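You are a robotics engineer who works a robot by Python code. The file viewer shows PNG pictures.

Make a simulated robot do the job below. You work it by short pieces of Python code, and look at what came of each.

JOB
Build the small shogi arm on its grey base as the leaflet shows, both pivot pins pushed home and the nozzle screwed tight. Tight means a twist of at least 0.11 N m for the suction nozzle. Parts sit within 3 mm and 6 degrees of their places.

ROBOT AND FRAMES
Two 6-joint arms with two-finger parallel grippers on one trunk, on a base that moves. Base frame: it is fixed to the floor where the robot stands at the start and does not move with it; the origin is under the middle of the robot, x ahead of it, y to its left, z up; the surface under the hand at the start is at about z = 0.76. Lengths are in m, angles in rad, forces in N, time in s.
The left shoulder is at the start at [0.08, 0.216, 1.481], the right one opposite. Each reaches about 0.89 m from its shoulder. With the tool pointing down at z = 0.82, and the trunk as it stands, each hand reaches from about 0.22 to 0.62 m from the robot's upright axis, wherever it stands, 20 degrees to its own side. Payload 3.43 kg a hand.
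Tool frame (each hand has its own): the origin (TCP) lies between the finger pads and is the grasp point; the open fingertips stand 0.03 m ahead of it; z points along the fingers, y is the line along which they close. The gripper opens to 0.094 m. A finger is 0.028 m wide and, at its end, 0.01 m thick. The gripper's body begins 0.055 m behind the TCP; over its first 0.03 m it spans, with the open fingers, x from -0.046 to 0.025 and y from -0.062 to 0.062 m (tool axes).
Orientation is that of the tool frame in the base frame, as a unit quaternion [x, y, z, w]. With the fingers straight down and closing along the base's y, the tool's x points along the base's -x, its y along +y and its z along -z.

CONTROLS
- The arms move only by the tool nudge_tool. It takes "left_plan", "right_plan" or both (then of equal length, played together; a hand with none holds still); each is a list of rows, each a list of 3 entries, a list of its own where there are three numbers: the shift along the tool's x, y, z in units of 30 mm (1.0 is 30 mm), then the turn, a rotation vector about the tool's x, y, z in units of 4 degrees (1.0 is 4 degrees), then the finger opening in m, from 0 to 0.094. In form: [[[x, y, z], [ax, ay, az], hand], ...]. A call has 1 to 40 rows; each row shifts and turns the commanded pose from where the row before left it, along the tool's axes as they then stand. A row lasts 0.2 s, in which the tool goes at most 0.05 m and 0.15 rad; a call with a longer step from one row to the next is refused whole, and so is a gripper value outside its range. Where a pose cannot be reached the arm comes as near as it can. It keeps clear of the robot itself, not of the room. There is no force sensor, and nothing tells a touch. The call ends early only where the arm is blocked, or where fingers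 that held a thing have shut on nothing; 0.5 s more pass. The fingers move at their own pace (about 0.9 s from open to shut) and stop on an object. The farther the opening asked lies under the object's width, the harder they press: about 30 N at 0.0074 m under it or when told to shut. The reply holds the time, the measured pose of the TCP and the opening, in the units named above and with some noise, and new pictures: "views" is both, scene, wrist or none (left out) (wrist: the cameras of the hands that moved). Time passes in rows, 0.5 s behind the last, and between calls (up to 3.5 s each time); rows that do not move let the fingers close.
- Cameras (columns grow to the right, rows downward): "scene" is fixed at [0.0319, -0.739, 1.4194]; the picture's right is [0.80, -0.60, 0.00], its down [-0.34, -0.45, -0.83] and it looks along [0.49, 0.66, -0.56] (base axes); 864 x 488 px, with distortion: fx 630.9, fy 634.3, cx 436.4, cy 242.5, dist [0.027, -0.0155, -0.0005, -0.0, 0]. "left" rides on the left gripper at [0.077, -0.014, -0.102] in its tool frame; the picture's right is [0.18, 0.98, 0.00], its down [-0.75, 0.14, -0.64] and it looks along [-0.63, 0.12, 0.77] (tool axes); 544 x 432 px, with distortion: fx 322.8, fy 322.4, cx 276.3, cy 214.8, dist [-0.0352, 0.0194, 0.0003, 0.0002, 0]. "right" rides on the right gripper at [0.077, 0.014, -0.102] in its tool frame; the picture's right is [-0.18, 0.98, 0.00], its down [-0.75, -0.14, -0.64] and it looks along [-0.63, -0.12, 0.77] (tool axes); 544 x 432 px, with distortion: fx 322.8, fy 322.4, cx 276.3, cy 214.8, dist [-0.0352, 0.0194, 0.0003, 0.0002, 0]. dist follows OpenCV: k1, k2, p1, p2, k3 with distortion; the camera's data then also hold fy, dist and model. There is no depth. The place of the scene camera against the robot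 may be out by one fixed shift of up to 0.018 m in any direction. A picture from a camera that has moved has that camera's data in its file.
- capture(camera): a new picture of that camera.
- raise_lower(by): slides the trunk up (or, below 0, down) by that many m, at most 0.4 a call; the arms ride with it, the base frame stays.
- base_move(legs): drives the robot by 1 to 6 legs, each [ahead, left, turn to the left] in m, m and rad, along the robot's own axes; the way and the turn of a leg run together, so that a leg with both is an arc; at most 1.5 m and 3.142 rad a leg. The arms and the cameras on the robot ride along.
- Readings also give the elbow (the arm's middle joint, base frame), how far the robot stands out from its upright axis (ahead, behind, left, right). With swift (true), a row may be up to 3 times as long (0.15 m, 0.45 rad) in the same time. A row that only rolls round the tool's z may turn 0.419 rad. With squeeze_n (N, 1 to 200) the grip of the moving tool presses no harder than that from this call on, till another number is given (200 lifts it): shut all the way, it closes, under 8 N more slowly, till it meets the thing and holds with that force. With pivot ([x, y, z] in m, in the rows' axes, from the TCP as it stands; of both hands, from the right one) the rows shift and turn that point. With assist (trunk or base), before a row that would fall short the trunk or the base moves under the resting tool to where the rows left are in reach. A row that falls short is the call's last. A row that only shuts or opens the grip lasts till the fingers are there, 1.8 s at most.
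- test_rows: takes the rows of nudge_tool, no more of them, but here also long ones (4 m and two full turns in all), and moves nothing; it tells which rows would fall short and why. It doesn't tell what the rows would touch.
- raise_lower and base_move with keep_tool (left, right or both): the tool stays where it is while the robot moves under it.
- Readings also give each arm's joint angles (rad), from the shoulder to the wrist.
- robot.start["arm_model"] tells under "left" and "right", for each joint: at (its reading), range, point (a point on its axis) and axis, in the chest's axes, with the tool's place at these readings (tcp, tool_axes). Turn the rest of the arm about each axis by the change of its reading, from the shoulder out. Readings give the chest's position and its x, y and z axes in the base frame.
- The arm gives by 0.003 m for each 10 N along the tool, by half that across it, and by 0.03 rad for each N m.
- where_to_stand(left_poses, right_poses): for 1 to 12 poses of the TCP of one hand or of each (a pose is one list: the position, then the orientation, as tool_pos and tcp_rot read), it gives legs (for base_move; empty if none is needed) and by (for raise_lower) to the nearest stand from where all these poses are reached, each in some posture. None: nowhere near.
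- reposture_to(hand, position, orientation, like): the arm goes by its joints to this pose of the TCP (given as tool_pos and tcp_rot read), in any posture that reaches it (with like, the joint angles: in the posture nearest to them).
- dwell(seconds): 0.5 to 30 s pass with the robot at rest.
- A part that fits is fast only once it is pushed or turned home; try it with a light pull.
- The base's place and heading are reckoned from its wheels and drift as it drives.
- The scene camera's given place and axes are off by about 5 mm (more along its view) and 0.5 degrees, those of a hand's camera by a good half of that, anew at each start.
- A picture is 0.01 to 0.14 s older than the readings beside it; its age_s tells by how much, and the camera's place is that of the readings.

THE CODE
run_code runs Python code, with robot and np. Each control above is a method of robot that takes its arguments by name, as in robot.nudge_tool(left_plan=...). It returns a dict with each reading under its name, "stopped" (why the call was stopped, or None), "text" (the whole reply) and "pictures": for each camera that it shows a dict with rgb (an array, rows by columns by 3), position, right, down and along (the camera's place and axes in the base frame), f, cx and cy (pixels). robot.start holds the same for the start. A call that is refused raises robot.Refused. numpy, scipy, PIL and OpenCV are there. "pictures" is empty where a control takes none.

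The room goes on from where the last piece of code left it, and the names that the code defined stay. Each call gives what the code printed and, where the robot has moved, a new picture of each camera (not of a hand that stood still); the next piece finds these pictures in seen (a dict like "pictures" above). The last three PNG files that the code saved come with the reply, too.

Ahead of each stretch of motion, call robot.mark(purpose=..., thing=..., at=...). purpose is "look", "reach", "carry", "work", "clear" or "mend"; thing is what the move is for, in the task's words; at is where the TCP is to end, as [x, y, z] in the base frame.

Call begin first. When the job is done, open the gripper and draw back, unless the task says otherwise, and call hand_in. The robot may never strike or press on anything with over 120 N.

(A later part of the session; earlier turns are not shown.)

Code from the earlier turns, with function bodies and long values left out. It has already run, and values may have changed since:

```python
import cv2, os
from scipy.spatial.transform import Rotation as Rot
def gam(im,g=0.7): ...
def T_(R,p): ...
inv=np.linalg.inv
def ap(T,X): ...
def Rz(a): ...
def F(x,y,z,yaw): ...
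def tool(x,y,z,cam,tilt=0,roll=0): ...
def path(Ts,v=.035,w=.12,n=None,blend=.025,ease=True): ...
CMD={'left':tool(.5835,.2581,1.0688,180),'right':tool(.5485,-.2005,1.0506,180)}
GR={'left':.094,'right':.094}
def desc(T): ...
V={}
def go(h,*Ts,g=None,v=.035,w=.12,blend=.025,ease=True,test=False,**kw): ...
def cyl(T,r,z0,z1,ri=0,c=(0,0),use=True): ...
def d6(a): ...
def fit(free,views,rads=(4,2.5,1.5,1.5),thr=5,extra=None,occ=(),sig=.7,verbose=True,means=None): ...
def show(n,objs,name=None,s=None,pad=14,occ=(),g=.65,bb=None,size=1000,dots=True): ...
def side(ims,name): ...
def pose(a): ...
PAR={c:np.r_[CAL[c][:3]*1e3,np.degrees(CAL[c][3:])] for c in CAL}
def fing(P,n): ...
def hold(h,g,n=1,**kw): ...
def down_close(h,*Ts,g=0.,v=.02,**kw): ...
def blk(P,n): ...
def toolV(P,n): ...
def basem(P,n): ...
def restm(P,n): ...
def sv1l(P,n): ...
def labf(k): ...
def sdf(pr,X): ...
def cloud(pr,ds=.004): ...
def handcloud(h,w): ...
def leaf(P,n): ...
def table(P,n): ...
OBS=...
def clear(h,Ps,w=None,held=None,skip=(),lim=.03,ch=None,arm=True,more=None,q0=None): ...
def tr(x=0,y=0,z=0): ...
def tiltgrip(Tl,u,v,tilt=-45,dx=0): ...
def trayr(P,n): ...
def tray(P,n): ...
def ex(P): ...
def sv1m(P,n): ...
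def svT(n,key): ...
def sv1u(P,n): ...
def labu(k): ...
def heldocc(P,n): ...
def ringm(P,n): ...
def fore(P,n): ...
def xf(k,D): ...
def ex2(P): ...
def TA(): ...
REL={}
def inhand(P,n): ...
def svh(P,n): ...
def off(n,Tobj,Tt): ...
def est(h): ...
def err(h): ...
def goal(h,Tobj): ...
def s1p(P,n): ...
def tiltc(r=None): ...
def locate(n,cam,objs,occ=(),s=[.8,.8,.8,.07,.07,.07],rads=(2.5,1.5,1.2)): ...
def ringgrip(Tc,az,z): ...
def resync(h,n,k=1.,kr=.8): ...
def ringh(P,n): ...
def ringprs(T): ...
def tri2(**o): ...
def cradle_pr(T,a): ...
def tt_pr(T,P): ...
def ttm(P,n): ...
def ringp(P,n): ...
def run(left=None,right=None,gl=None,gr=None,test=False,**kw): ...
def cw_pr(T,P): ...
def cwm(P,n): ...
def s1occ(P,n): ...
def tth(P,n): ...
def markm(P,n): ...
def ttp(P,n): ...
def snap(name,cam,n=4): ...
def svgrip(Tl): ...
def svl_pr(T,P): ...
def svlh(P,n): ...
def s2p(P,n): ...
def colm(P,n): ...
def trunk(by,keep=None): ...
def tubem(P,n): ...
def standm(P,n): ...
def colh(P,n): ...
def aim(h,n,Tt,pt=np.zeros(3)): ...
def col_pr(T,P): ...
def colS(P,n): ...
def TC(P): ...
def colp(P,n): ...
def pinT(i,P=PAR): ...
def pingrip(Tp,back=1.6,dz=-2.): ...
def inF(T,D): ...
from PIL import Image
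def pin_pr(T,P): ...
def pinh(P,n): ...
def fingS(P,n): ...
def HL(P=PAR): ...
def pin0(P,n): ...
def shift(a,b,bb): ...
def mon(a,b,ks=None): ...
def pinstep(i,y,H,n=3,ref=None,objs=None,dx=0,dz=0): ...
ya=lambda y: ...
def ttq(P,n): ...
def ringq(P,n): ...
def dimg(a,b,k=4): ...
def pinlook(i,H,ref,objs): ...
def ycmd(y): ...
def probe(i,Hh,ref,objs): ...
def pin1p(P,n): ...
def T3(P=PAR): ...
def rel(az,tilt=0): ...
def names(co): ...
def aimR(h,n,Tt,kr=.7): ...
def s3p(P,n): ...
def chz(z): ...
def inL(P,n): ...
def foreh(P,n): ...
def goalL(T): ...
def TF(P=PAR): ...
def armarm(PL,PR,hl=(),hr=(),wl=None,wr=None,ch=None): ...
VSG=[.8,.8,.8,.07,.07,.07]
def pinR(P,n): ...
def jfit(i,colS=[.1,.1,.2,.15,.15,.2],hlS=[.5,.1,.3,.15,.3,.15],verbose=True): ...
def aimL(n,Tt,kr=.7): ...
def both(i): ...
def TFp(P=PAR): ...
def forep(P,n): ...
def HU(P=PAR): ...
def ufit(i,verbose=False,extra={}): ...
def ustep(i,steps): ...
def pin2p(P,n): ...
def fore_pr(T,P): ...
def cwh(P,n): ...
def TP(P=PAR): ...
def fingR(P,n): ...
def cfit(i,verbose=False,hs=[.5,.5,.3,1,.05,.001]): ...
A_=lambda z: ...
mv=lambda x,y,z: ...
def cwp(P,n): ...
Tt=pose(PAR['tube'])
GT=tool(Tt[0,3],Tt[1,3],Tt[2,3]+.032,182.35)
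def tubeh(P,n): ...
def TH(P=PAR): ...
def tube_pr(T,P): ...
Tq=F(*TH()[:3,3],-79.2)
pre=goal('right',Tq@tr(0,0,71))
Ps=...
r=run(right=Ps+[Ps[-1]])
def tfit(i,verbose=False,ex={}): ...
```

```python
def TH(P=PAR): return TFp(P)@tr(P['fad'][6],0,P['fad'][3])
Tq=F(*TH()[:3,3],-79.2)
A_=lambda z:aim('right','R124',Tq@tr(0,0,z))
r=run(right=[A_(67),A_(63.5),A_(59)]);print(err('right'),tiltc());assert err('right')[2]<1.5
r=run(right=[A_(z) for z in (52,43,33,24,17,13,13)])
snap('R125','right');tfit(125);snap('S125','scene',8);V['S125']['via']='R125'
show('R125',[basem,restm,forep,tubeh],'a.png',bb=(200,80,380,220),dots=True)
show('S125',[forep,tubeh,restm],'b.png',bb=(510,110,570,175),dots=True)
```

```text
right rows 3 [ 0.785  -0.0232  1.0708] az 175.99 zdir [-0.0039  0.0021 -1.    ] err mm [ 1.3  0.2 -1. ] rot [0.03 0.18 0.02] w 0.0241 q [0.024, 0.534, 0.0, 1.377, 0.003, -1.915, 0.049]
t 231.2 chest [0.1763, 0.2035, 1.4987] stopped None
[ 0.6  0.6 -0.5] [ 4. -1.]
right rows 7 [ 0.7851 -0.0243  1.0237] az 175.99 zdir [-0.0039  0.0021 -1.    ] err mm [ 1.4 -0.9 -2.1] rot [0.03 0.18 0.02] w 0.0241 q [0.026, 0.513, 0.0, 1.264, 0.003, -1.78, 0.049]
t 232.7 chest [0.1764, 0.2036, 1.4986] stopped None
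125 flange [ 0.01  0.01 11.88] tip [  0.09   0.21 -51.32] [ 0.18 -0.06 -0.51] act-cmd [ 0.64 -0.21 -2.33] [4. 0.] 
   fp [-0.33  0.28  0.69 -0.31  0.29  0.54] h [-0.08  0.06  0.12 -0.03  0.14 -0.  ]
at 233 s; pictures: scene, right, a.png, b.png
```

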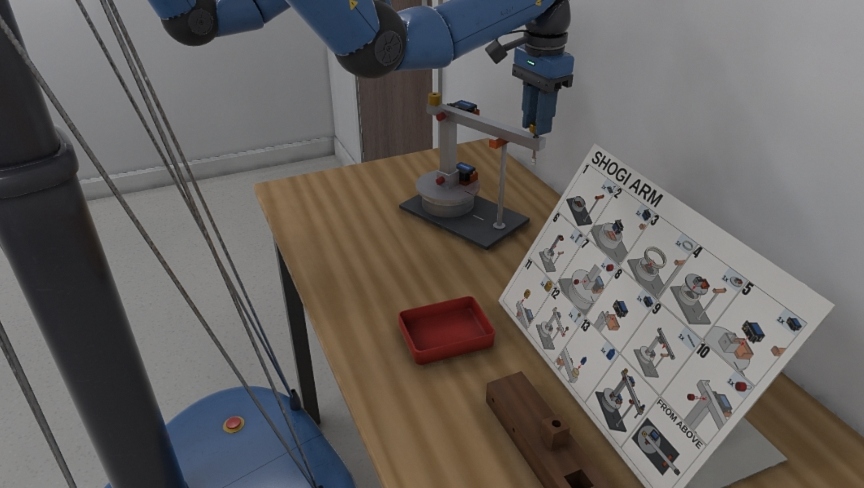

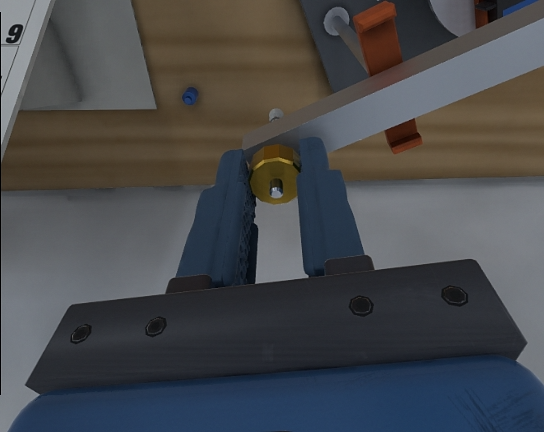

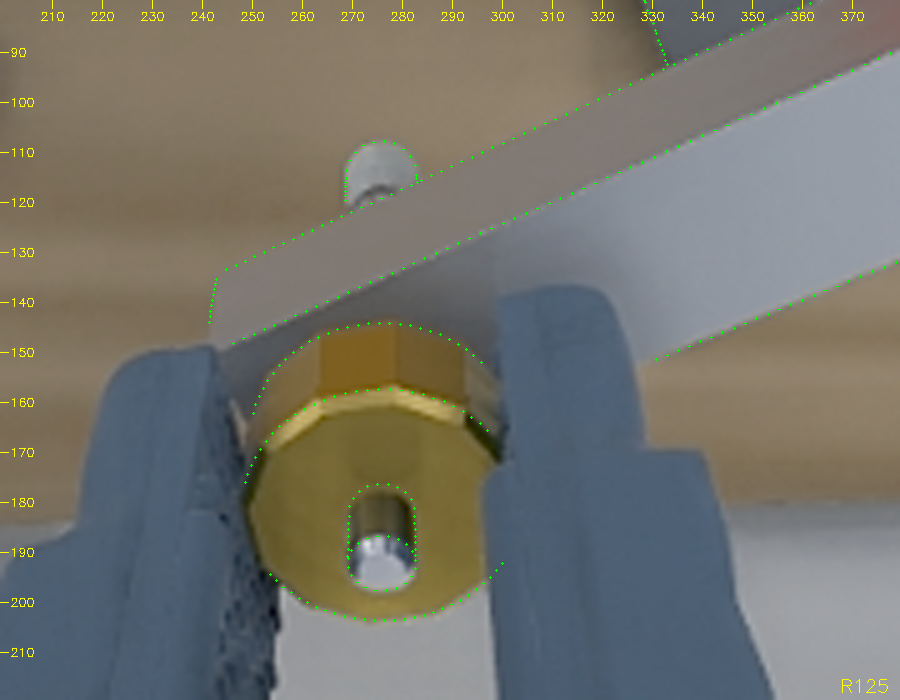

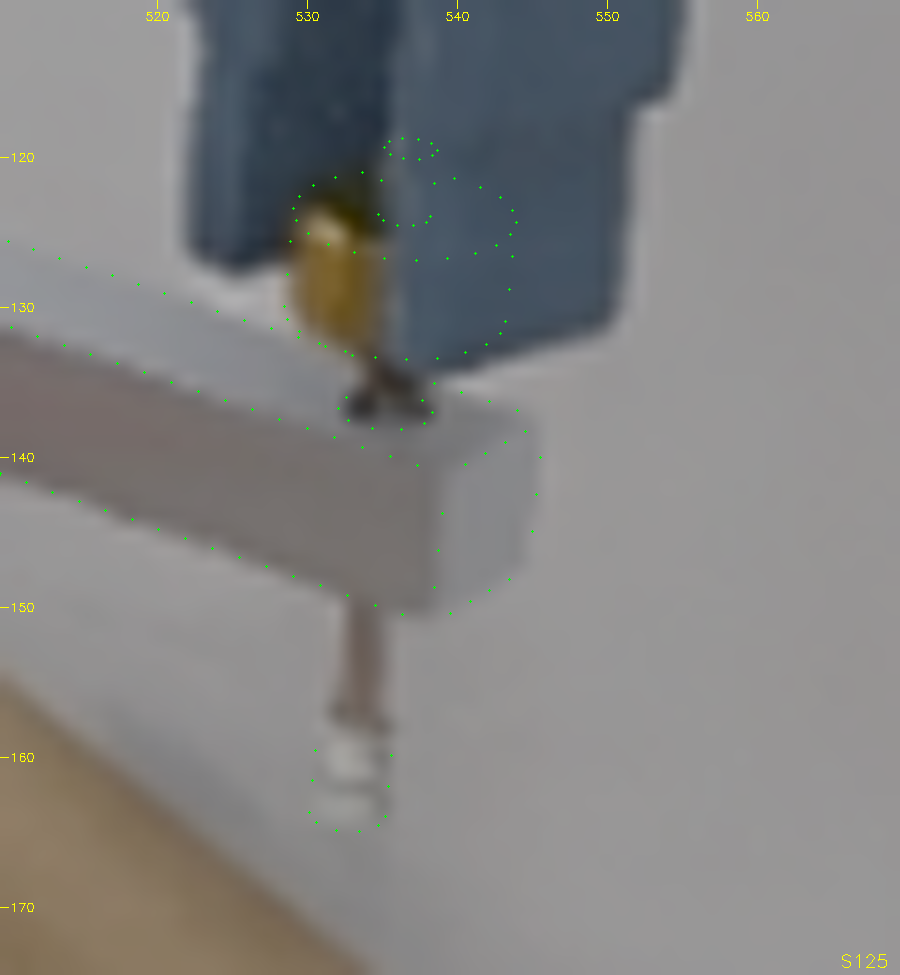

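```python
Cc=CMD['right'].copy();dz=lambda z:tr(0,0,z)@Cc
r=run(right=[dz(-3),dz(-6),dz(-9),dz(-11),dz(-11)]);snap('R126','right');tfit(126)
z=(inv(TH())@inhand(PAR,'R126'))[2,3]*1e3
if z<2:
    r=run(right=[dz(-13),dz(-15),dz(-15)]);snap('R127','right');tfit(127)
    snap('S127','scene',8);V['S127']['via']='R127';show('S127',[forep,tubeh,restm],'b.png',bb=(510,110,570,175),dots=True)
    Image.fromarray(dimg('S125','S127')[80:220,410:560]).resize((1050,980),Image.BICUBIC).save('a.png')
```

```text
right rows 5 [ 0.7855 -0.0238  1.017 ] az 175.99 zdir [ 0.0003  0.008  -1.    ] err mm [ 1.8 -0.4  2.2] rot [ 0.37 -0.06  0.02] w 0.0241 q [0.026, 0.513, 0.0, 1.241, 0.007, -1.754, 0.049]
t 233.8 chest [0.1755, 0.2026, 1.4989] stopped None
126 flange [ 0.28 -0.35  5.85] tip [  0.26  -0.04 -57.35] [ 0.28  0.02 -0.78] act-cmd [ 1.33 -0.34  2.51] [-8. -1.] 
   fp [-0.38  0.4   0.69 -0.4   0.32  0.84] h [-0.1   0.06  0.13 -0.31  0.2  -0.  ]
at 234 s; pictures: scene, right
```

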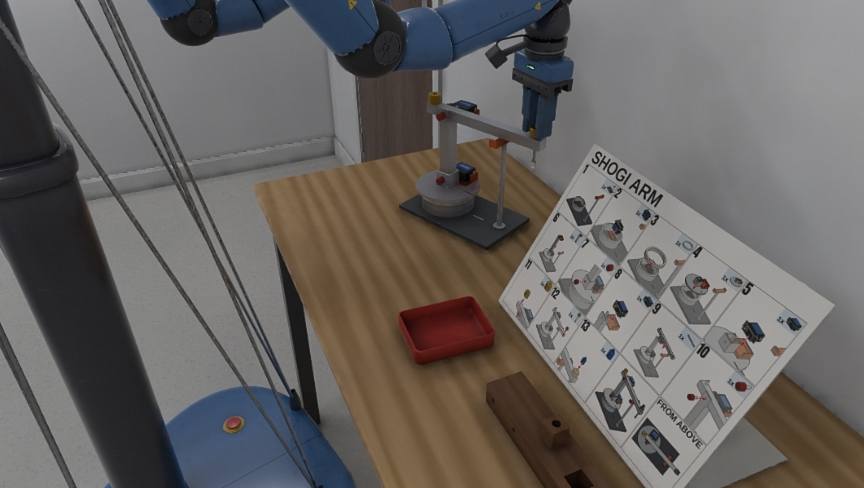

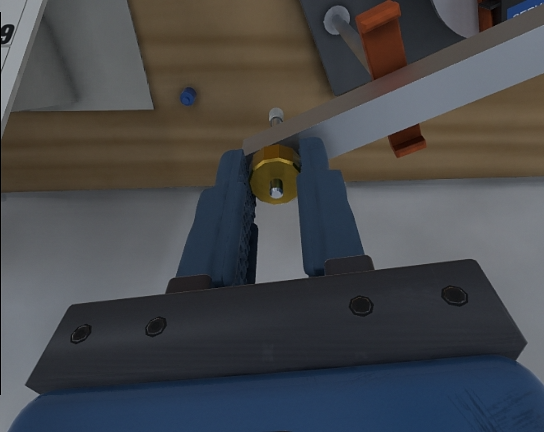

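```python
snap('S126','scene',24);V['S126']['via']='R126'
a=show('S126',[forep,tubeh],bb=(520,118,556,154),size=500,dots=True)
b=show('S124',[],bb=(522,84,558,120),size=500,dots=True)
c=show('S125',[],bb=(520,118,556,154),size=500,dots=True)
side([b,c,a],'a.png')
Image.fromarray(dimg('S125','S126')[80:220,410:560]).resize((1050,980),Image.BICUBIC).save('b.png')
def cr(n,x0,y0,x1,y1,s,rot=True):
    c=cv2.resize(gam(V[n]['rgb'][y0:y1,x0:x1],.75),None,fx=s,fy=s,interpolation=cv2.INTER_CUBIC);return np.ascontiguousarray(c[::-1,::-1] if rot else c)
Image.fromarray(np.hstack([cr('R123',345,175,470,272,6),cr('R96',145,150,235,247,6)])).save('c.png')
```

```text
at 234 s; pictures: a.png, b.png, c.png
```

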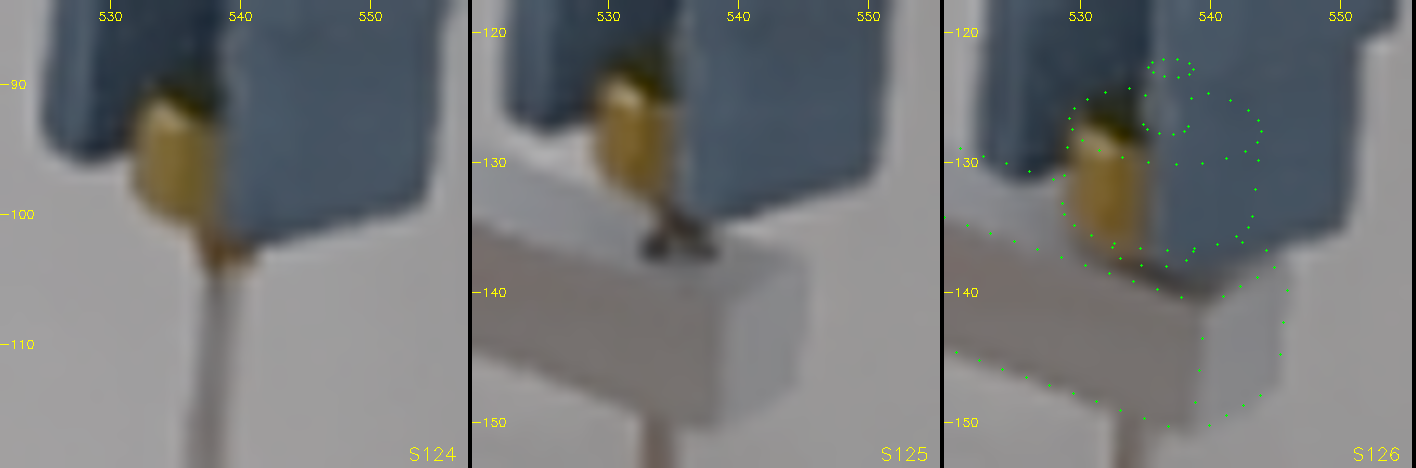

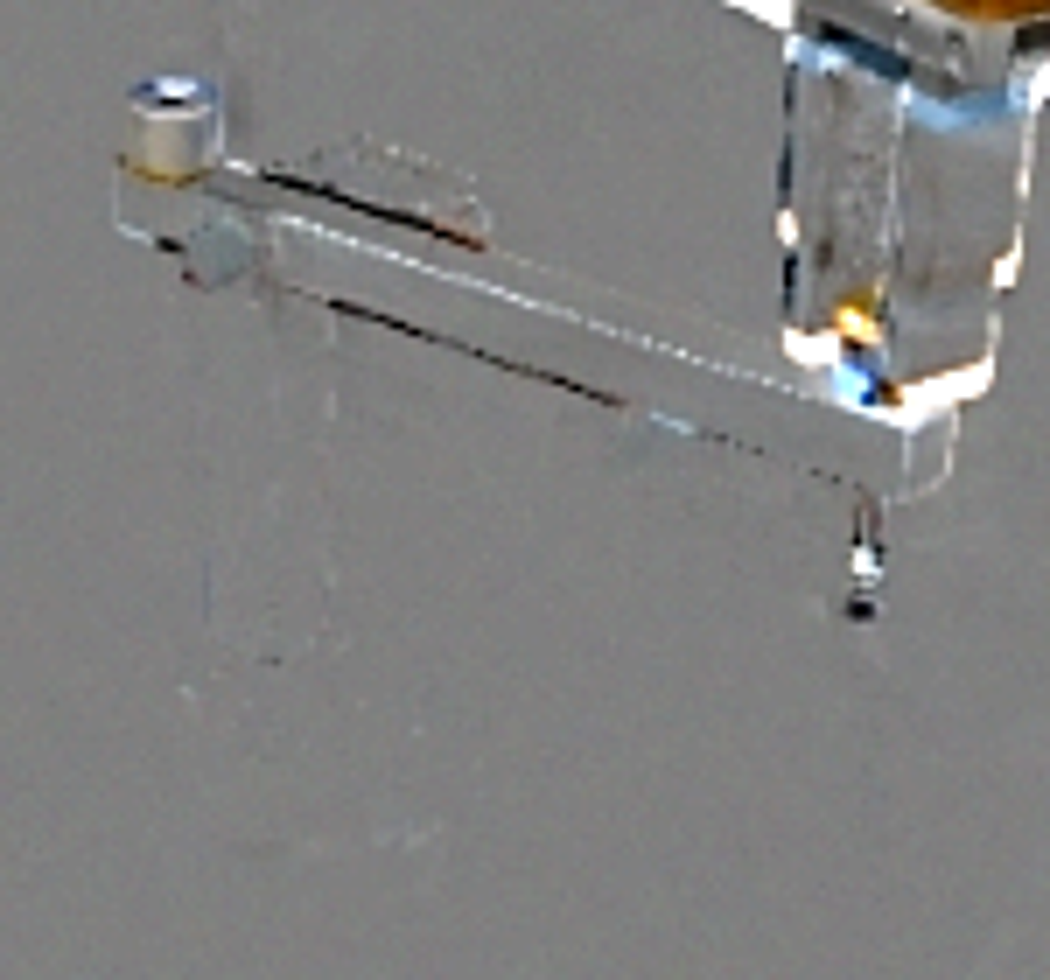

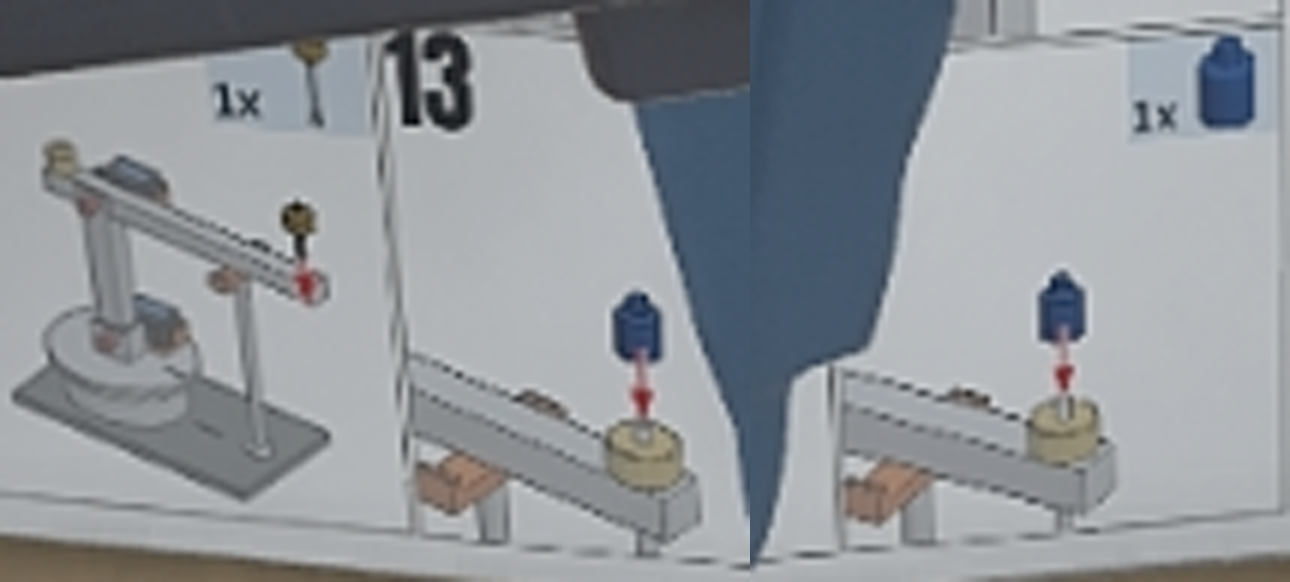

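```python
AX=(REL['right']@d6(PAR['h']))[:3,3].copy();print(AX*1e3)
def twist(T,deg,dz_=0.):
    P_=T_(np.eye(3),AX);return tr(0,0,dz_)@T@P_@T_(Rz(deg),[0,0,0])@inv(P_)
Cc=CMD['right'].copy();print(desc(twist(Cc,60)))
robot.mark(purpose='work',thing='suction nozzle',at=goal('right',TH())[:3,3].tolist())
r=run(right=[twist(Cc,4,1.5),twist(Cc,14,1.8),twist(Cc,28,1.8),twist(Cc,42,1.8),twist(Cc,54,1.8),twist(Cc,60,1.8),twist(Cc,60,1.8)],squeeze_n=15)
snap('R127','right');tfit(127)
snap('S127','scene',8);V['S127']['via']='R127';show('S127',[forep,tubeh,restm],'b.png',bb=(510,110,570,175),dots=True)
show('R127',[basem,restm,forep,tubeh],'a.png',bb=(200,60,380,220),dots=True)
```

```text
[-0.3168  0.0583 31.809 ]
[ 0.7838 -0.0231  1.0148] az 115.97 zdir [-0.0008  0.0015 -1.    ]
right rows 7 [ 0.7845 -0.0225  1.0176] az 115.99 zdir [ 0.0038  0.0023 -1.    ] err mm [0.7 0.6 1. ] rot [ 0.05 -0.26  0.02] w 0.0243 q [0.023, 0.51, 0.0, 1.25, 0.002, -1.756, 1.098]
t 235.4 chest [0.1752, 0.2034, 1.4985] stopped None
127 flange [-0.07 -0.63  5.62] tip [ -0.16  -0.14 -57.58] [  0.36   0.31 -60.47] act-cmd [ 0.38 -0.03  0.49] [-2.  0.] 
   fp [-0.38  0.47  0.69 -0.42  0.32  0.65] h [-0.06  0.06  0.13 -0.41  0.21 -0.  ]
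at 235 s; pictures: scene, right, b.png, a.png
```

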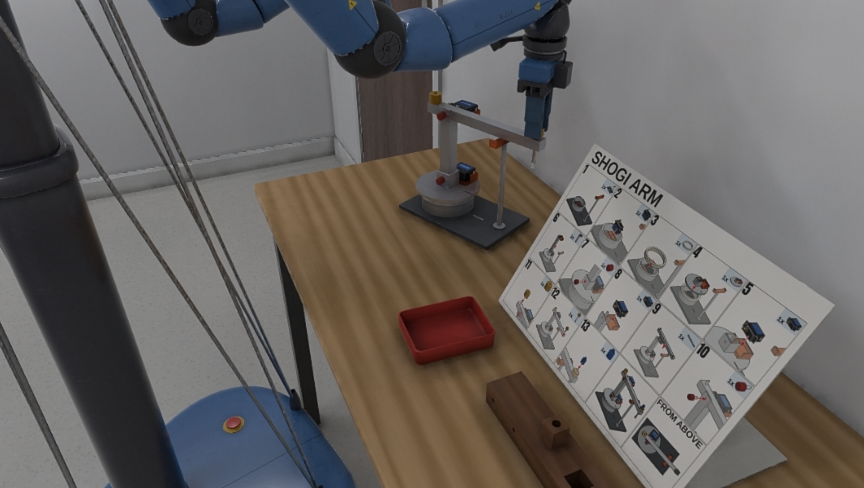

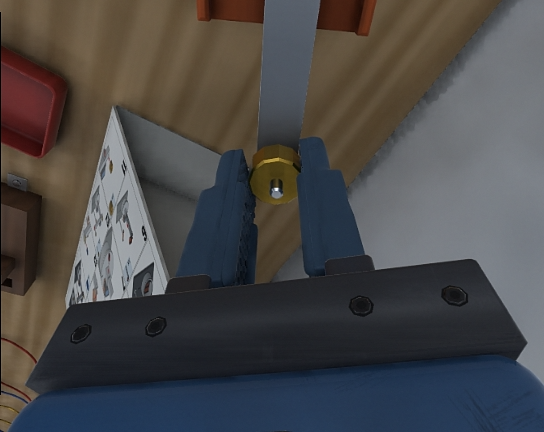

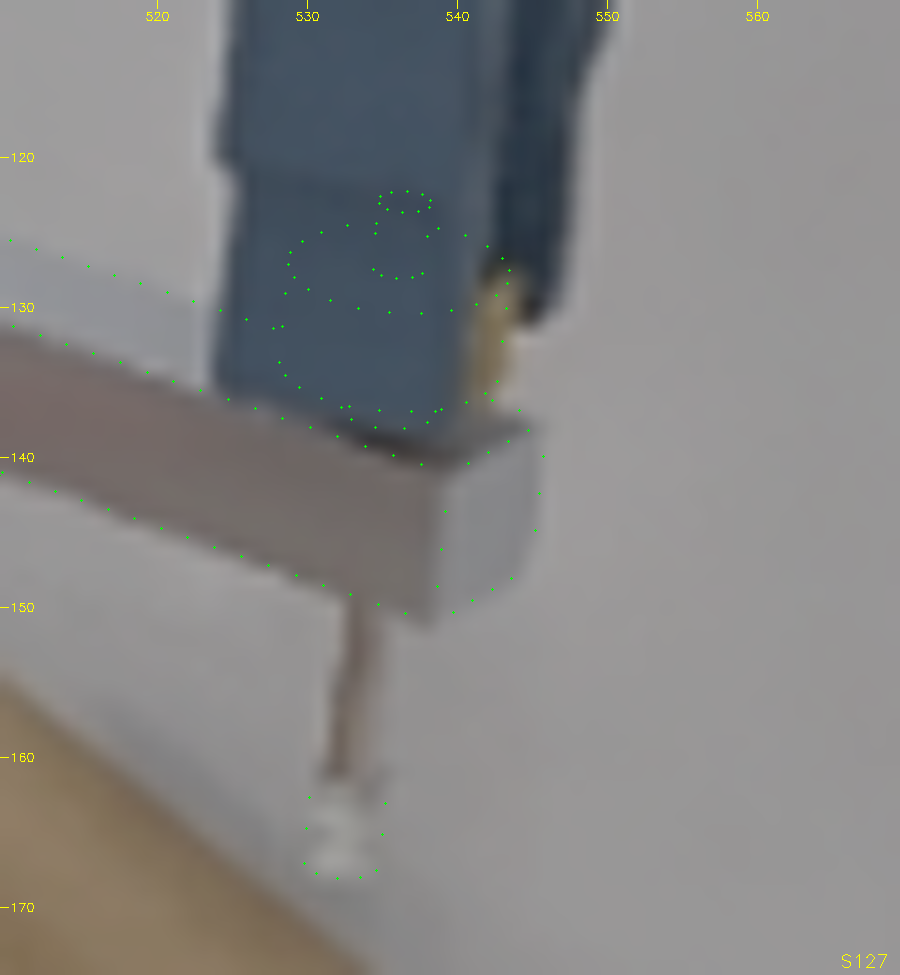

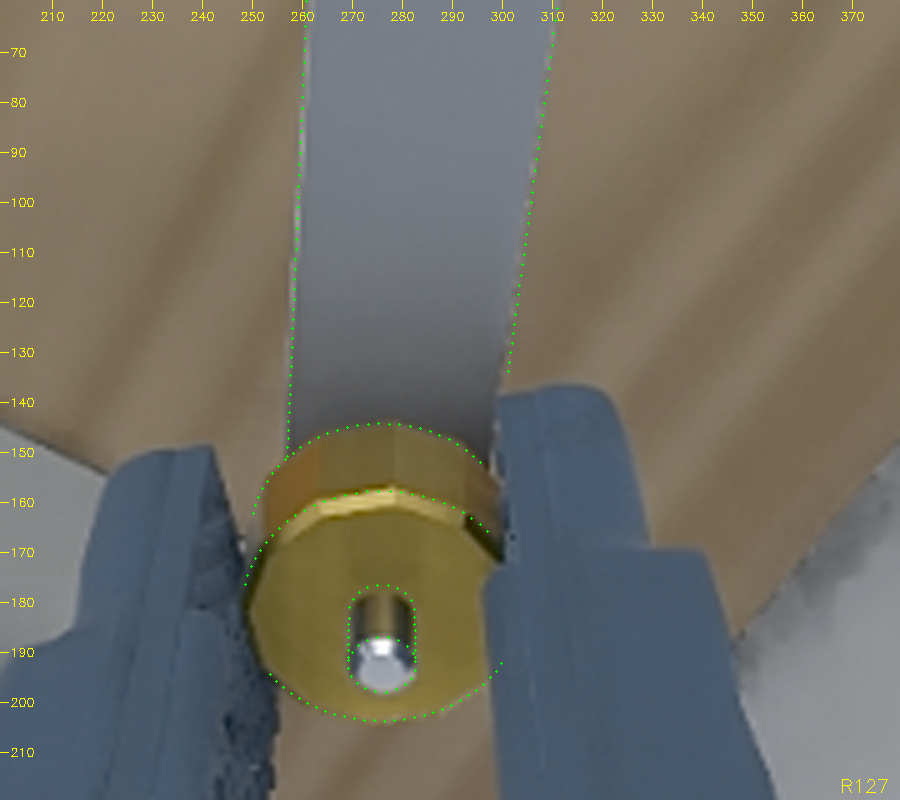

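```python
def turn(deg,dz_,g=None,step=23.,**kw):
    Cc=CMD['right'].copy();n=int(np.ceil(abs(deg)/step))+1;u=np.ones(n);u[0]=u[-1]=.5;u=np.cumsum(u)/u.sum()
    Ps=[twist(Cc,deg*a,dz_*a) for a in u];return run(right=Ps+[Ps[-1]],gr=g,**kw)
clear('right',[twist(CMD['right'],a) for a in np.linspace(0,105,8)],arm=False,lim=.05)
r=turn(105,-.6)
snap('R128','right');tfit(128)
snap('S128','scene',12);V['S128']['via']='R128';show('S128',[forep,tubeh,restm],'b.png',bb=(510,110,570,175),dots=True)
show('R128',[basem,restm,forep,tubeh],'a.png',bb=(100,60,380,260),dots=True)
print([shift('S126','S%d'%i,(524,156,541,172)) for i in (127,128)])
```

```text
clear: {'fing-fore': (np.float64(6.8), 2), 'fing-rest': (np.float64(46.9), 3)}
right rows 7 [ 0.7858 -0.0241  1.0188] az 10.91 zdir [-0.0008  0.008  -1.    ] err mm [ 1.5 -0.8  2.8] rot [ 0.37 -0.   -0.06] w 0.0243 q [0.026, 0.515, 0.0, 1.237, 0.007, -1.756, 2.929]
t 236.9 chest [0.1752, 0.2031, 1.4985] stopped None
128 flange [0.34 0.32 6.43] tip [  0.13   1.1  -56.76] [  -0.14    1.06 -165.05] act-cmd [ 1.08 -0.78  1.87] [-2. -2.] 
   fp [-0.1   0.95  0.67 -0.41  0.32  0.38] h [-0.09  0.1   0.15 -0.4   0.2  -0.  ]
[([-0.3799999952316284, -0.47999998927116394], 0.979), ([-0.47999998927116394, -0.9700000286102295], 0.962)]
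at 237 s; pictures: scene, right, b.png, a.png
```

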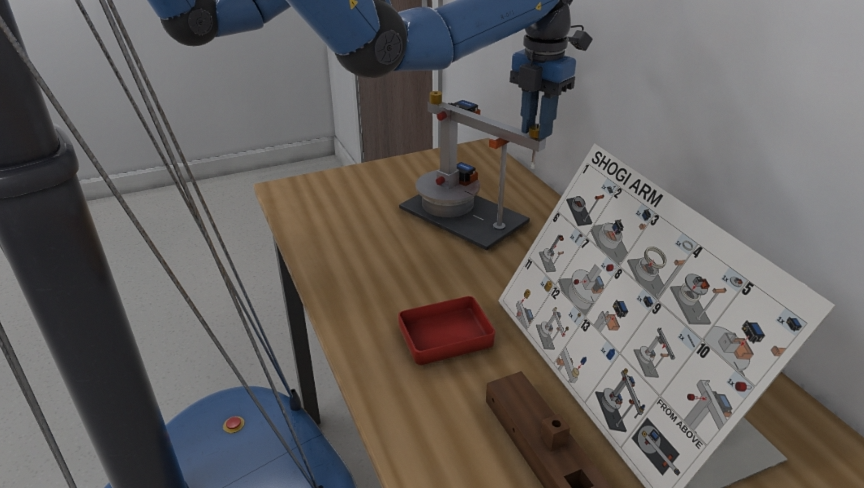

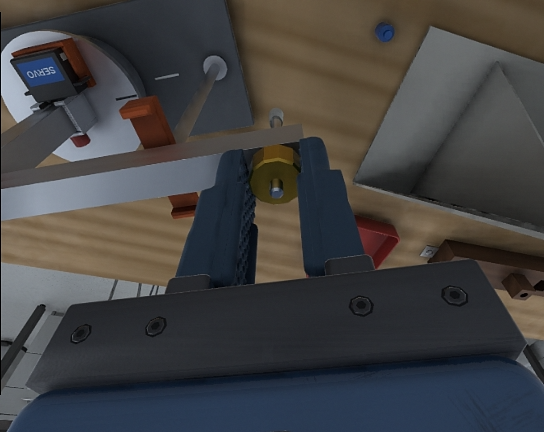

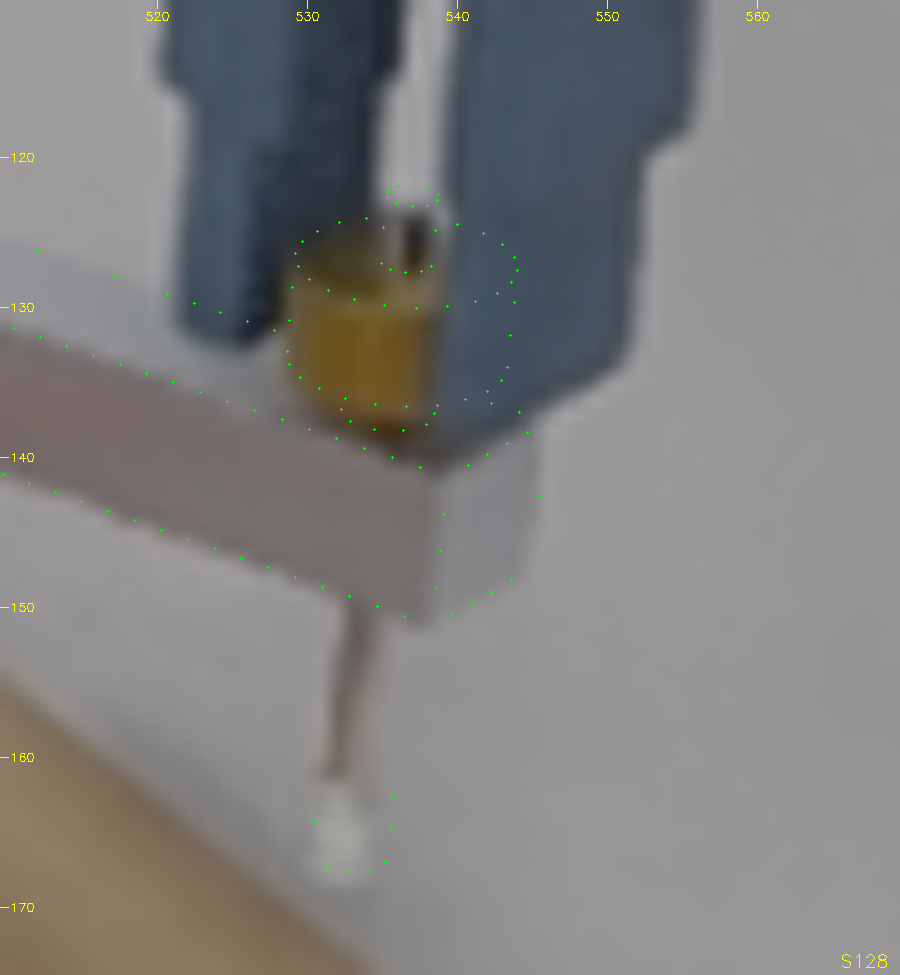

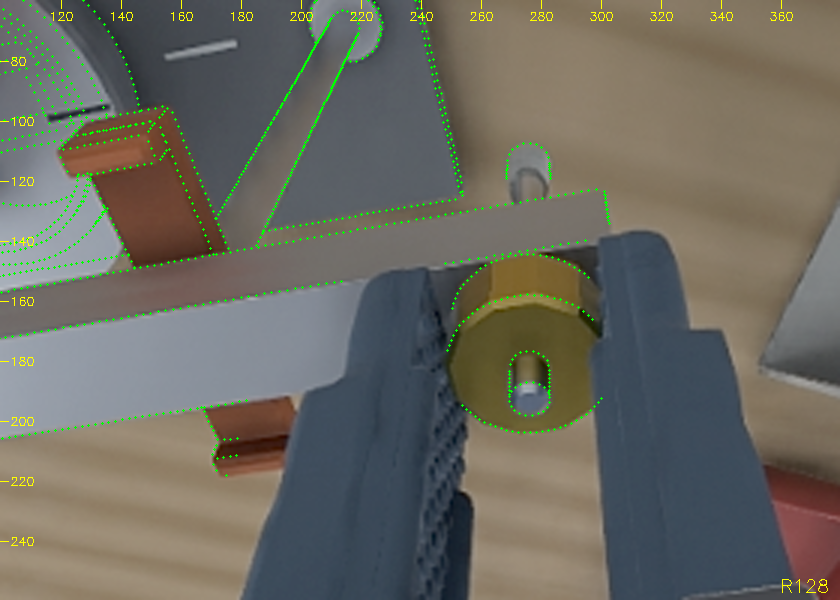

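```python
Cc=CMD['right'].copy()
r=run(right=[tr(0,0,2.2)@Cc]*2,gr=[0,.037])
r=turn(-165,0,g=.037)
PAR['tp']=np.array([0,0,5.5,0,0,0.])
def tubep(P,n): return tube_pr(TH(P)@d6(P['tp']),P)
def pfit(i,verbose=False):
    R_='R%d'%i
    for _ in range(2): fit({'v'+R_:VSG,'fp':[.2,.1,.03,.1,.05,.3],'tp':[.25,.25,2,1,1,.001]},{R_:[basem,restm,forep,tubep,ttp]},occ=[fing],rads=(3,2,1.5,1.2),verbose=verbose)
    print(i,'tp',PAR['tp'].round(2),'fp',PAR['fp'].round(2),'act-cmd',((toolV(PAR,R_)-V[R_]['cmd']['right'])[:3,3]*1e3).round(2),tiltc(V[R_]['st']),'in tool',((inv(toolV(PAR,R_))@TH()@d6(PAR['tp']))[:3,3]*1e3).round(2))
PAR['fp']=np.array([-.35,.35,.69,-.35,.3,.7]);pfit(126)
snap('R129','right');PAR['tp'][:2]=0;pfit(129)
snap('S129','scene',12);V['S129']['via']='R129';show('S129',[forep,tubep,restm],'b.png',bb=(510,110,570,175),dots=True)
side([show('R126',[],bb=(225,95,325,215),size=600),show('R129',[forep,tubep],bb=(225,95,325,215),size=600,dots=True)],'a.png')
```

```text
right rows 2 [ 0.7853 -0.0229  1.0174] az 10.91 zdir [-0.0008  0.008  -1.    ] err mm [ 1.   0.4 -0.8] rot [ 0.37 -0.   -0.06] w 0.0374 q [0.024, 0.511, 0.0, 1.243, 0.007, -1.758, 2.93]
t 237.7 chest [0.1756, 0.2035, 1.4985] stopped None
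right rows 10 [ 0.7851 -0.0228  1.0167] az 176.33 zdir [ 0.  0. -1.] err mm [ 1.4  0.6 -1.5] rot [-0.09 -0.05  0.36] w 0.0374 q [0.023, 0.51, 0.0, 1.248, 0.0, -1.756, 0.045]
t 239.9 chest [0.177, 0.2025, 1.4976] stopped None
126 tp [ 0.25 -0.3   5.77  0.22  0.09  0.  ] fp [-0.31  0.52  0.69 -0.48  0.37  0.81] act-cmd [ 1.34 -0.36  2.49] [-8. -1.] in tool [-0.43  0.04 32.04]
129 tp [-0.07 -0.76  5.82  0.47 -0.37  0.  ] fp [-0.86  1.05  0.7  -0.58  0.43  0.53] act-cmd [ 1.44  0.6  -1.84] [3. 0.] in tool [ 0.67 -0.1  31.26]
at 240 s; pictures: scene, right, b.png, a.png
```

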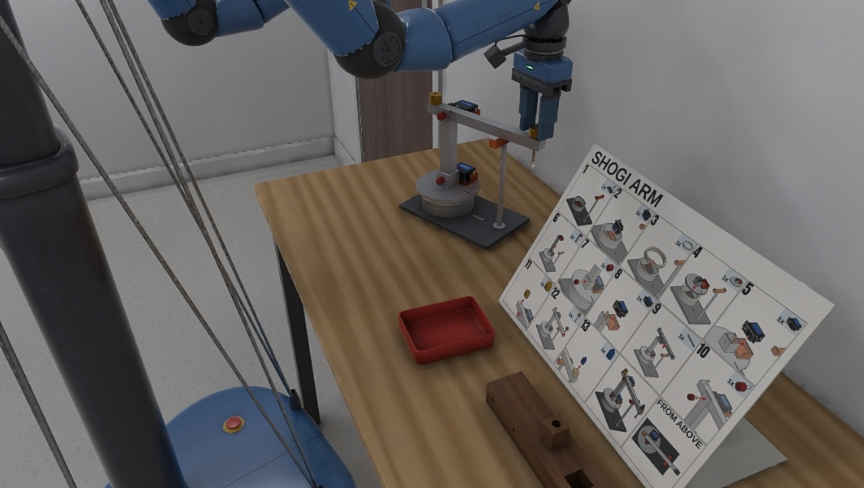

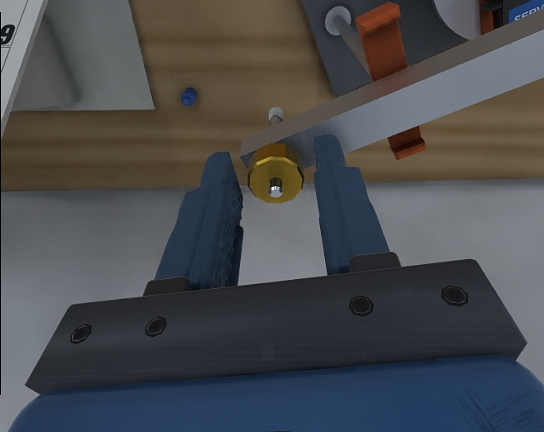

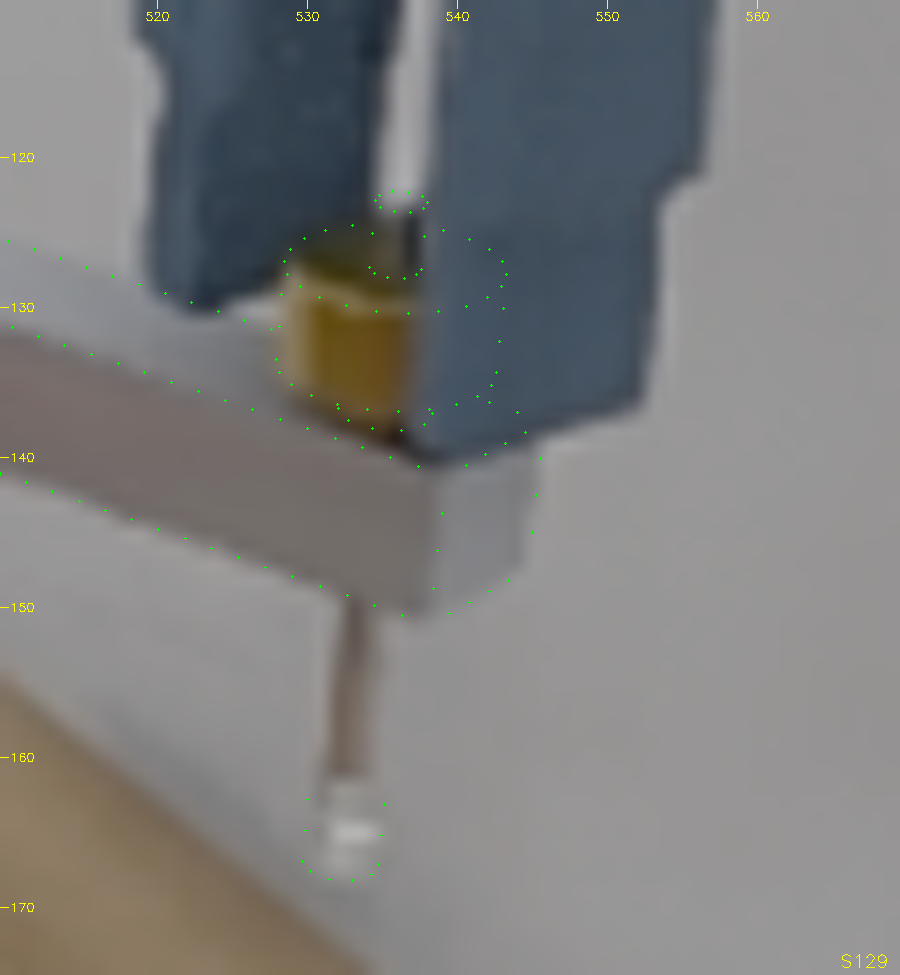

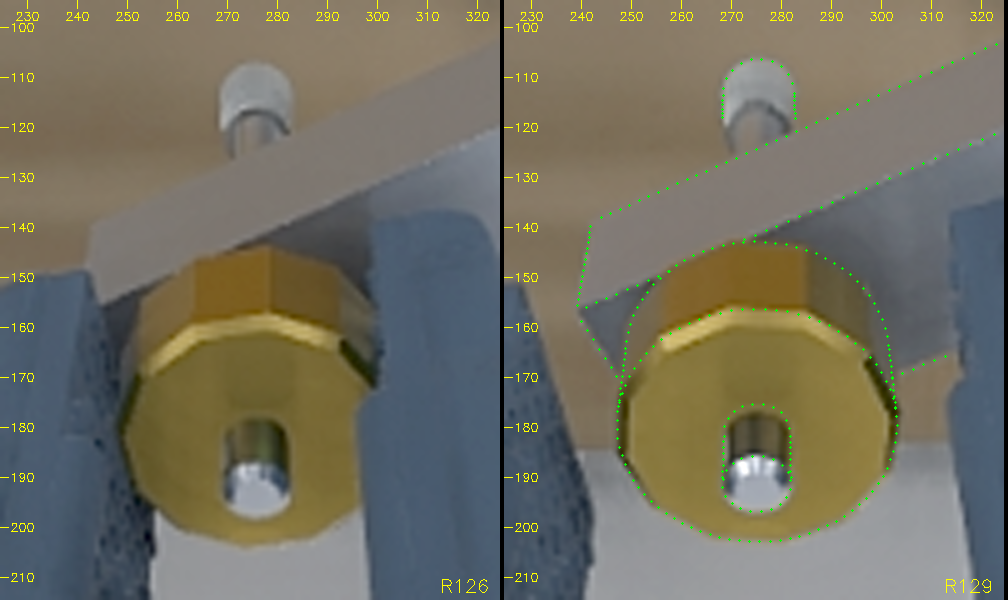

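```python
AX=np.array([0,0,.032])
def pfit(i,verbose=False):
    R_='R%d'%i;z=PAR['tp'][2]
    for _ in range(2):
        PAR['tp']=np.array([0,0,PAR['tp'][2],0,0,0.]);PAR['fp'][[0,2,3,4]]=[-.2,.69,-.3,.27];PAR['v'+R_]*=0
        fit({'v'+R_:VSG,'fp':[1,1,.03,.3,.05,.5],'tp':[.05,.05,2,.3,.3,.001]},{R_:[basem,restm,forep,tubep,ttp]},occ=[fing],rads=(3,2,1.5,1.2),verbose=verbose)
    print(i,'tp',PAR['tp'].round(2),'fp',PAR['fp'].round(2),'act-cmd',((toolV(PAR,R_)-V[R_]['cmd']['right'])[:3,3]*1e3).round(2),tiltc(V[R_]['st']),'in tool',((inv(toolV(PAR,R_))@TH()@d6(PAR['tp']))[:3,3]*1e3).round(2))
for i in (126,128,129): pfit(i)
r=turn(-165,1.2,g=.037)
r=hold('right',0.,squeeze_n=15)
r=turn(165,-1.2)
snap('R130','right');pfit(130)
side([show('R129',[],bb=(225,95,325,215),size=600),show('R130',[forep,tubep],bb=(225,95,325,215),size=600,dots=True)],'a.png')
```

```text
126 tp [ 0.01 -0.01  5.33  0.16  0.16  0.  ] fp [ 0.04  0.79  0.68 -0.49  0.31  0.68] act-cmd [ 1.3  -0.38  2.53] [-8. -1.] in tool [-0.59  0.02 32.3 ]
128 tp [ 0.02  0.01  4.81 -0.01  0.23  0.  ] fp [-0.27  2.63  0.69  0.2   0.27 -0.16] act-cmd [ 0.74 -0.42  1.08] [-2. -2.] in tool [-0.76 -0.03 32.41]
129 tp [ 0.04 -0.05  4.89  0.15 -0.14  0.  ] fp [-0.73  2.08  0.68 -0.38  0.3   0.1 ] act-cmd [ 1.29  0.5  -1.71] [3. 0.] in tool [ 0.3  -0.13 31.87]
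right rows 10 [ 0.7839 -0.0231  1.0177] az -18.53 zdir [-0.0079  0.0013 -1.    ] err mm [ 0.2  0.3 -1.7] rot [-0.01  0.41  0.5 ] w 0.0374 q [0.023, 0.513, 0.0, 1.244, 0.003, -1.763, -2.836]
t 242.0 chest [0.177, 0.2026, 1.4976] stopped None
right rows 1 [ 0.7842 -0.0229  1.0185] az -19.23 zdir [-0.0056  0.003  -1.    ] err mm [ 0.5  0.5 -0.9] rot [ 0.08  0.27 -0.19] w 0.0243 q [0.024, 0.515, 0.0, 1.241, 0.002, -1.765, -2.829]
t 243.2 chest [0.1768, 0.2026, 1.4976] stopped None
right rows 10 [ 0.785  -0.023   1.0169] az 175.87 zdir [-0.0019  0.0021 -1.    ] err mm [ 1.3  0.4 -1.3] rot [ 0.03  0.06 -0.09] w 0.0243 q [0.024, 0.511, 0.0, 1.246, 0.003, -1.759, 0.051]
t 245.4 chest [0.1767, 0.2024, 1.4976] stopped None
130 tp [ 0.   -0.02  4.1   0.15 -0.19  0.  ] fp [-1.03  3.08  0.68 -0.45  0.29 -0.44] act-cmd [ 0.55  0.49 -1.37] [ 1. -1.] in tool [ 0.34 -0.06 32.97]
at 245 s; pictures: scene, right, a.png
```

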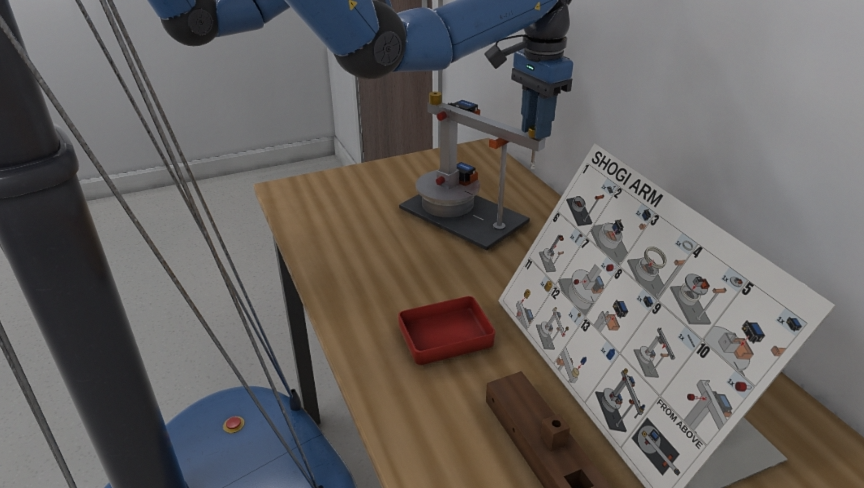

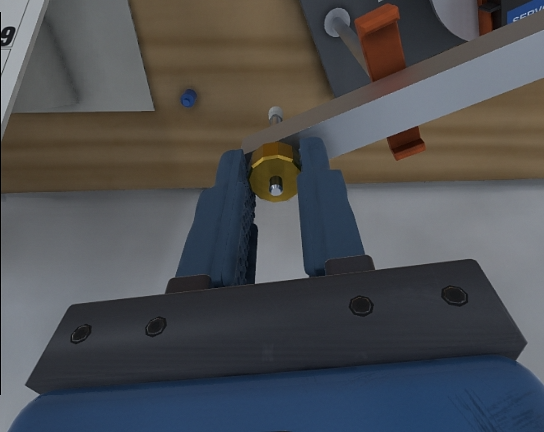

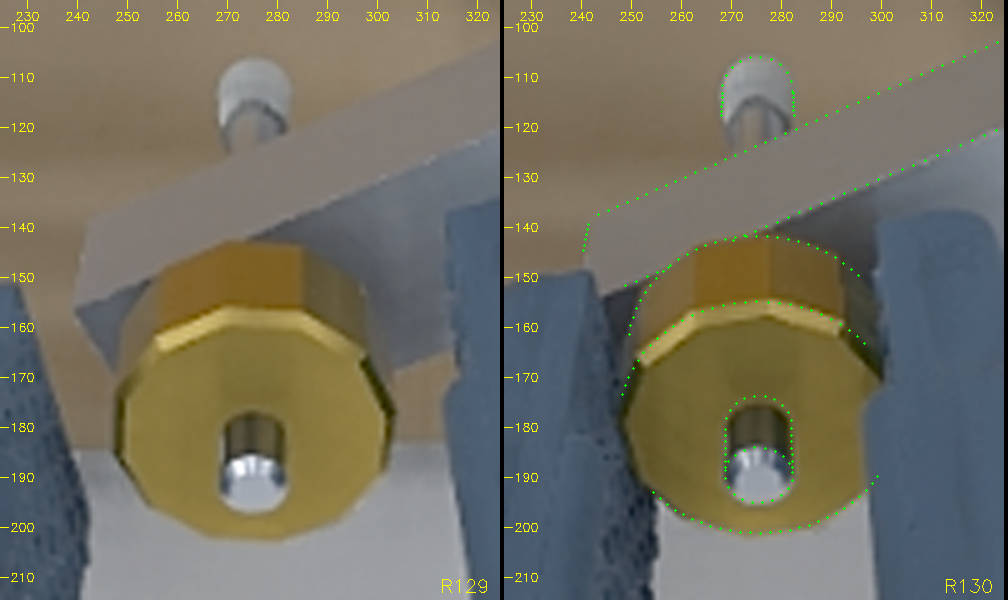

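```python
def stroke(parts,**kw):
    """parts: ('t',deg,dz) turn, ('g',opening)"""
    T=CMD['right'].copy();g=GR['right'];Ps=[];gs=[]
    for p in parts:
        if p[0]=='g': g=p[1];Ps.append(T);gs.append(g)
        else:
            n=int(np.ceil(abs(p[1])/23.))+1;u=np.ones(n);u[0]=u[-1]=.5;u=np.cumsum(u)/u.sum()
            Q=[twist(T,p[1]*a,p[2]*a) for a in u];T=Q[-1];Ps+=Q+[T];gs+=[g]*(n+1)
    return run(right=Ps,gr=gs,**kw)
r=stroke([('t',165,-.8),('g',.037),('t',-330,0),('g',0.)],squeeze_n=15)
assert abs(r['right_width']-.0243)<.0005
r=stroke([('t',330,-1.5)])
snap('R131','right');PAR['tp'][2]=2;pfit(131)
snap('S131','scene',12);V['S131']['via']='R131';show('S131',[forep,tubep,restm],'b.png',bb=(510,110,570,175),dots=True)
show('R131',[forep,tubep],'a.png',bb=(225,95,325,215),size=700,dots=True)
```

```text
right rows 29 [ 0.7846 -0.0234  1.016 ] az -18.87 zdir [-0.003   0.0066 -1.    ] err mm [ 0.9  0.  -1.4] rot [0.29 0.12 0.17] w 0.0246 q [0.024, 0.511, 0.0, 1.244, 0.005, -1.758, -2.833]
t 253.4 chest [0.1769, 0.2024, 1.4976] stopped None
right rows 17 [ 0.7849 -0.0222  1.0155] az 10.78 zdir [-0.0006  0.006  -1.    ] err mm [ 1.2  1.2 -0.4] rot [ 0.25 -0.01 -0.18] w 0.0246 q [0.024, 0.51, 0.0, 1.243, 0.003, -1.752, 2.932]
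t 257.1 chest [0.1767, 0.2026, 1.4976] stopped None
131 tp [-0.01  0.03  2.23 -0.02 -0.14  0.  ] fp [-1.38  2.07  0.69 -0.01  0.23 -0.13] act-cmd [-0.03  0.68 -0.68] [1. 0.] in tool [ 0.03 -0.07 33.  ]
at 257 s; pictures: scene, right, b.png, a.png
```

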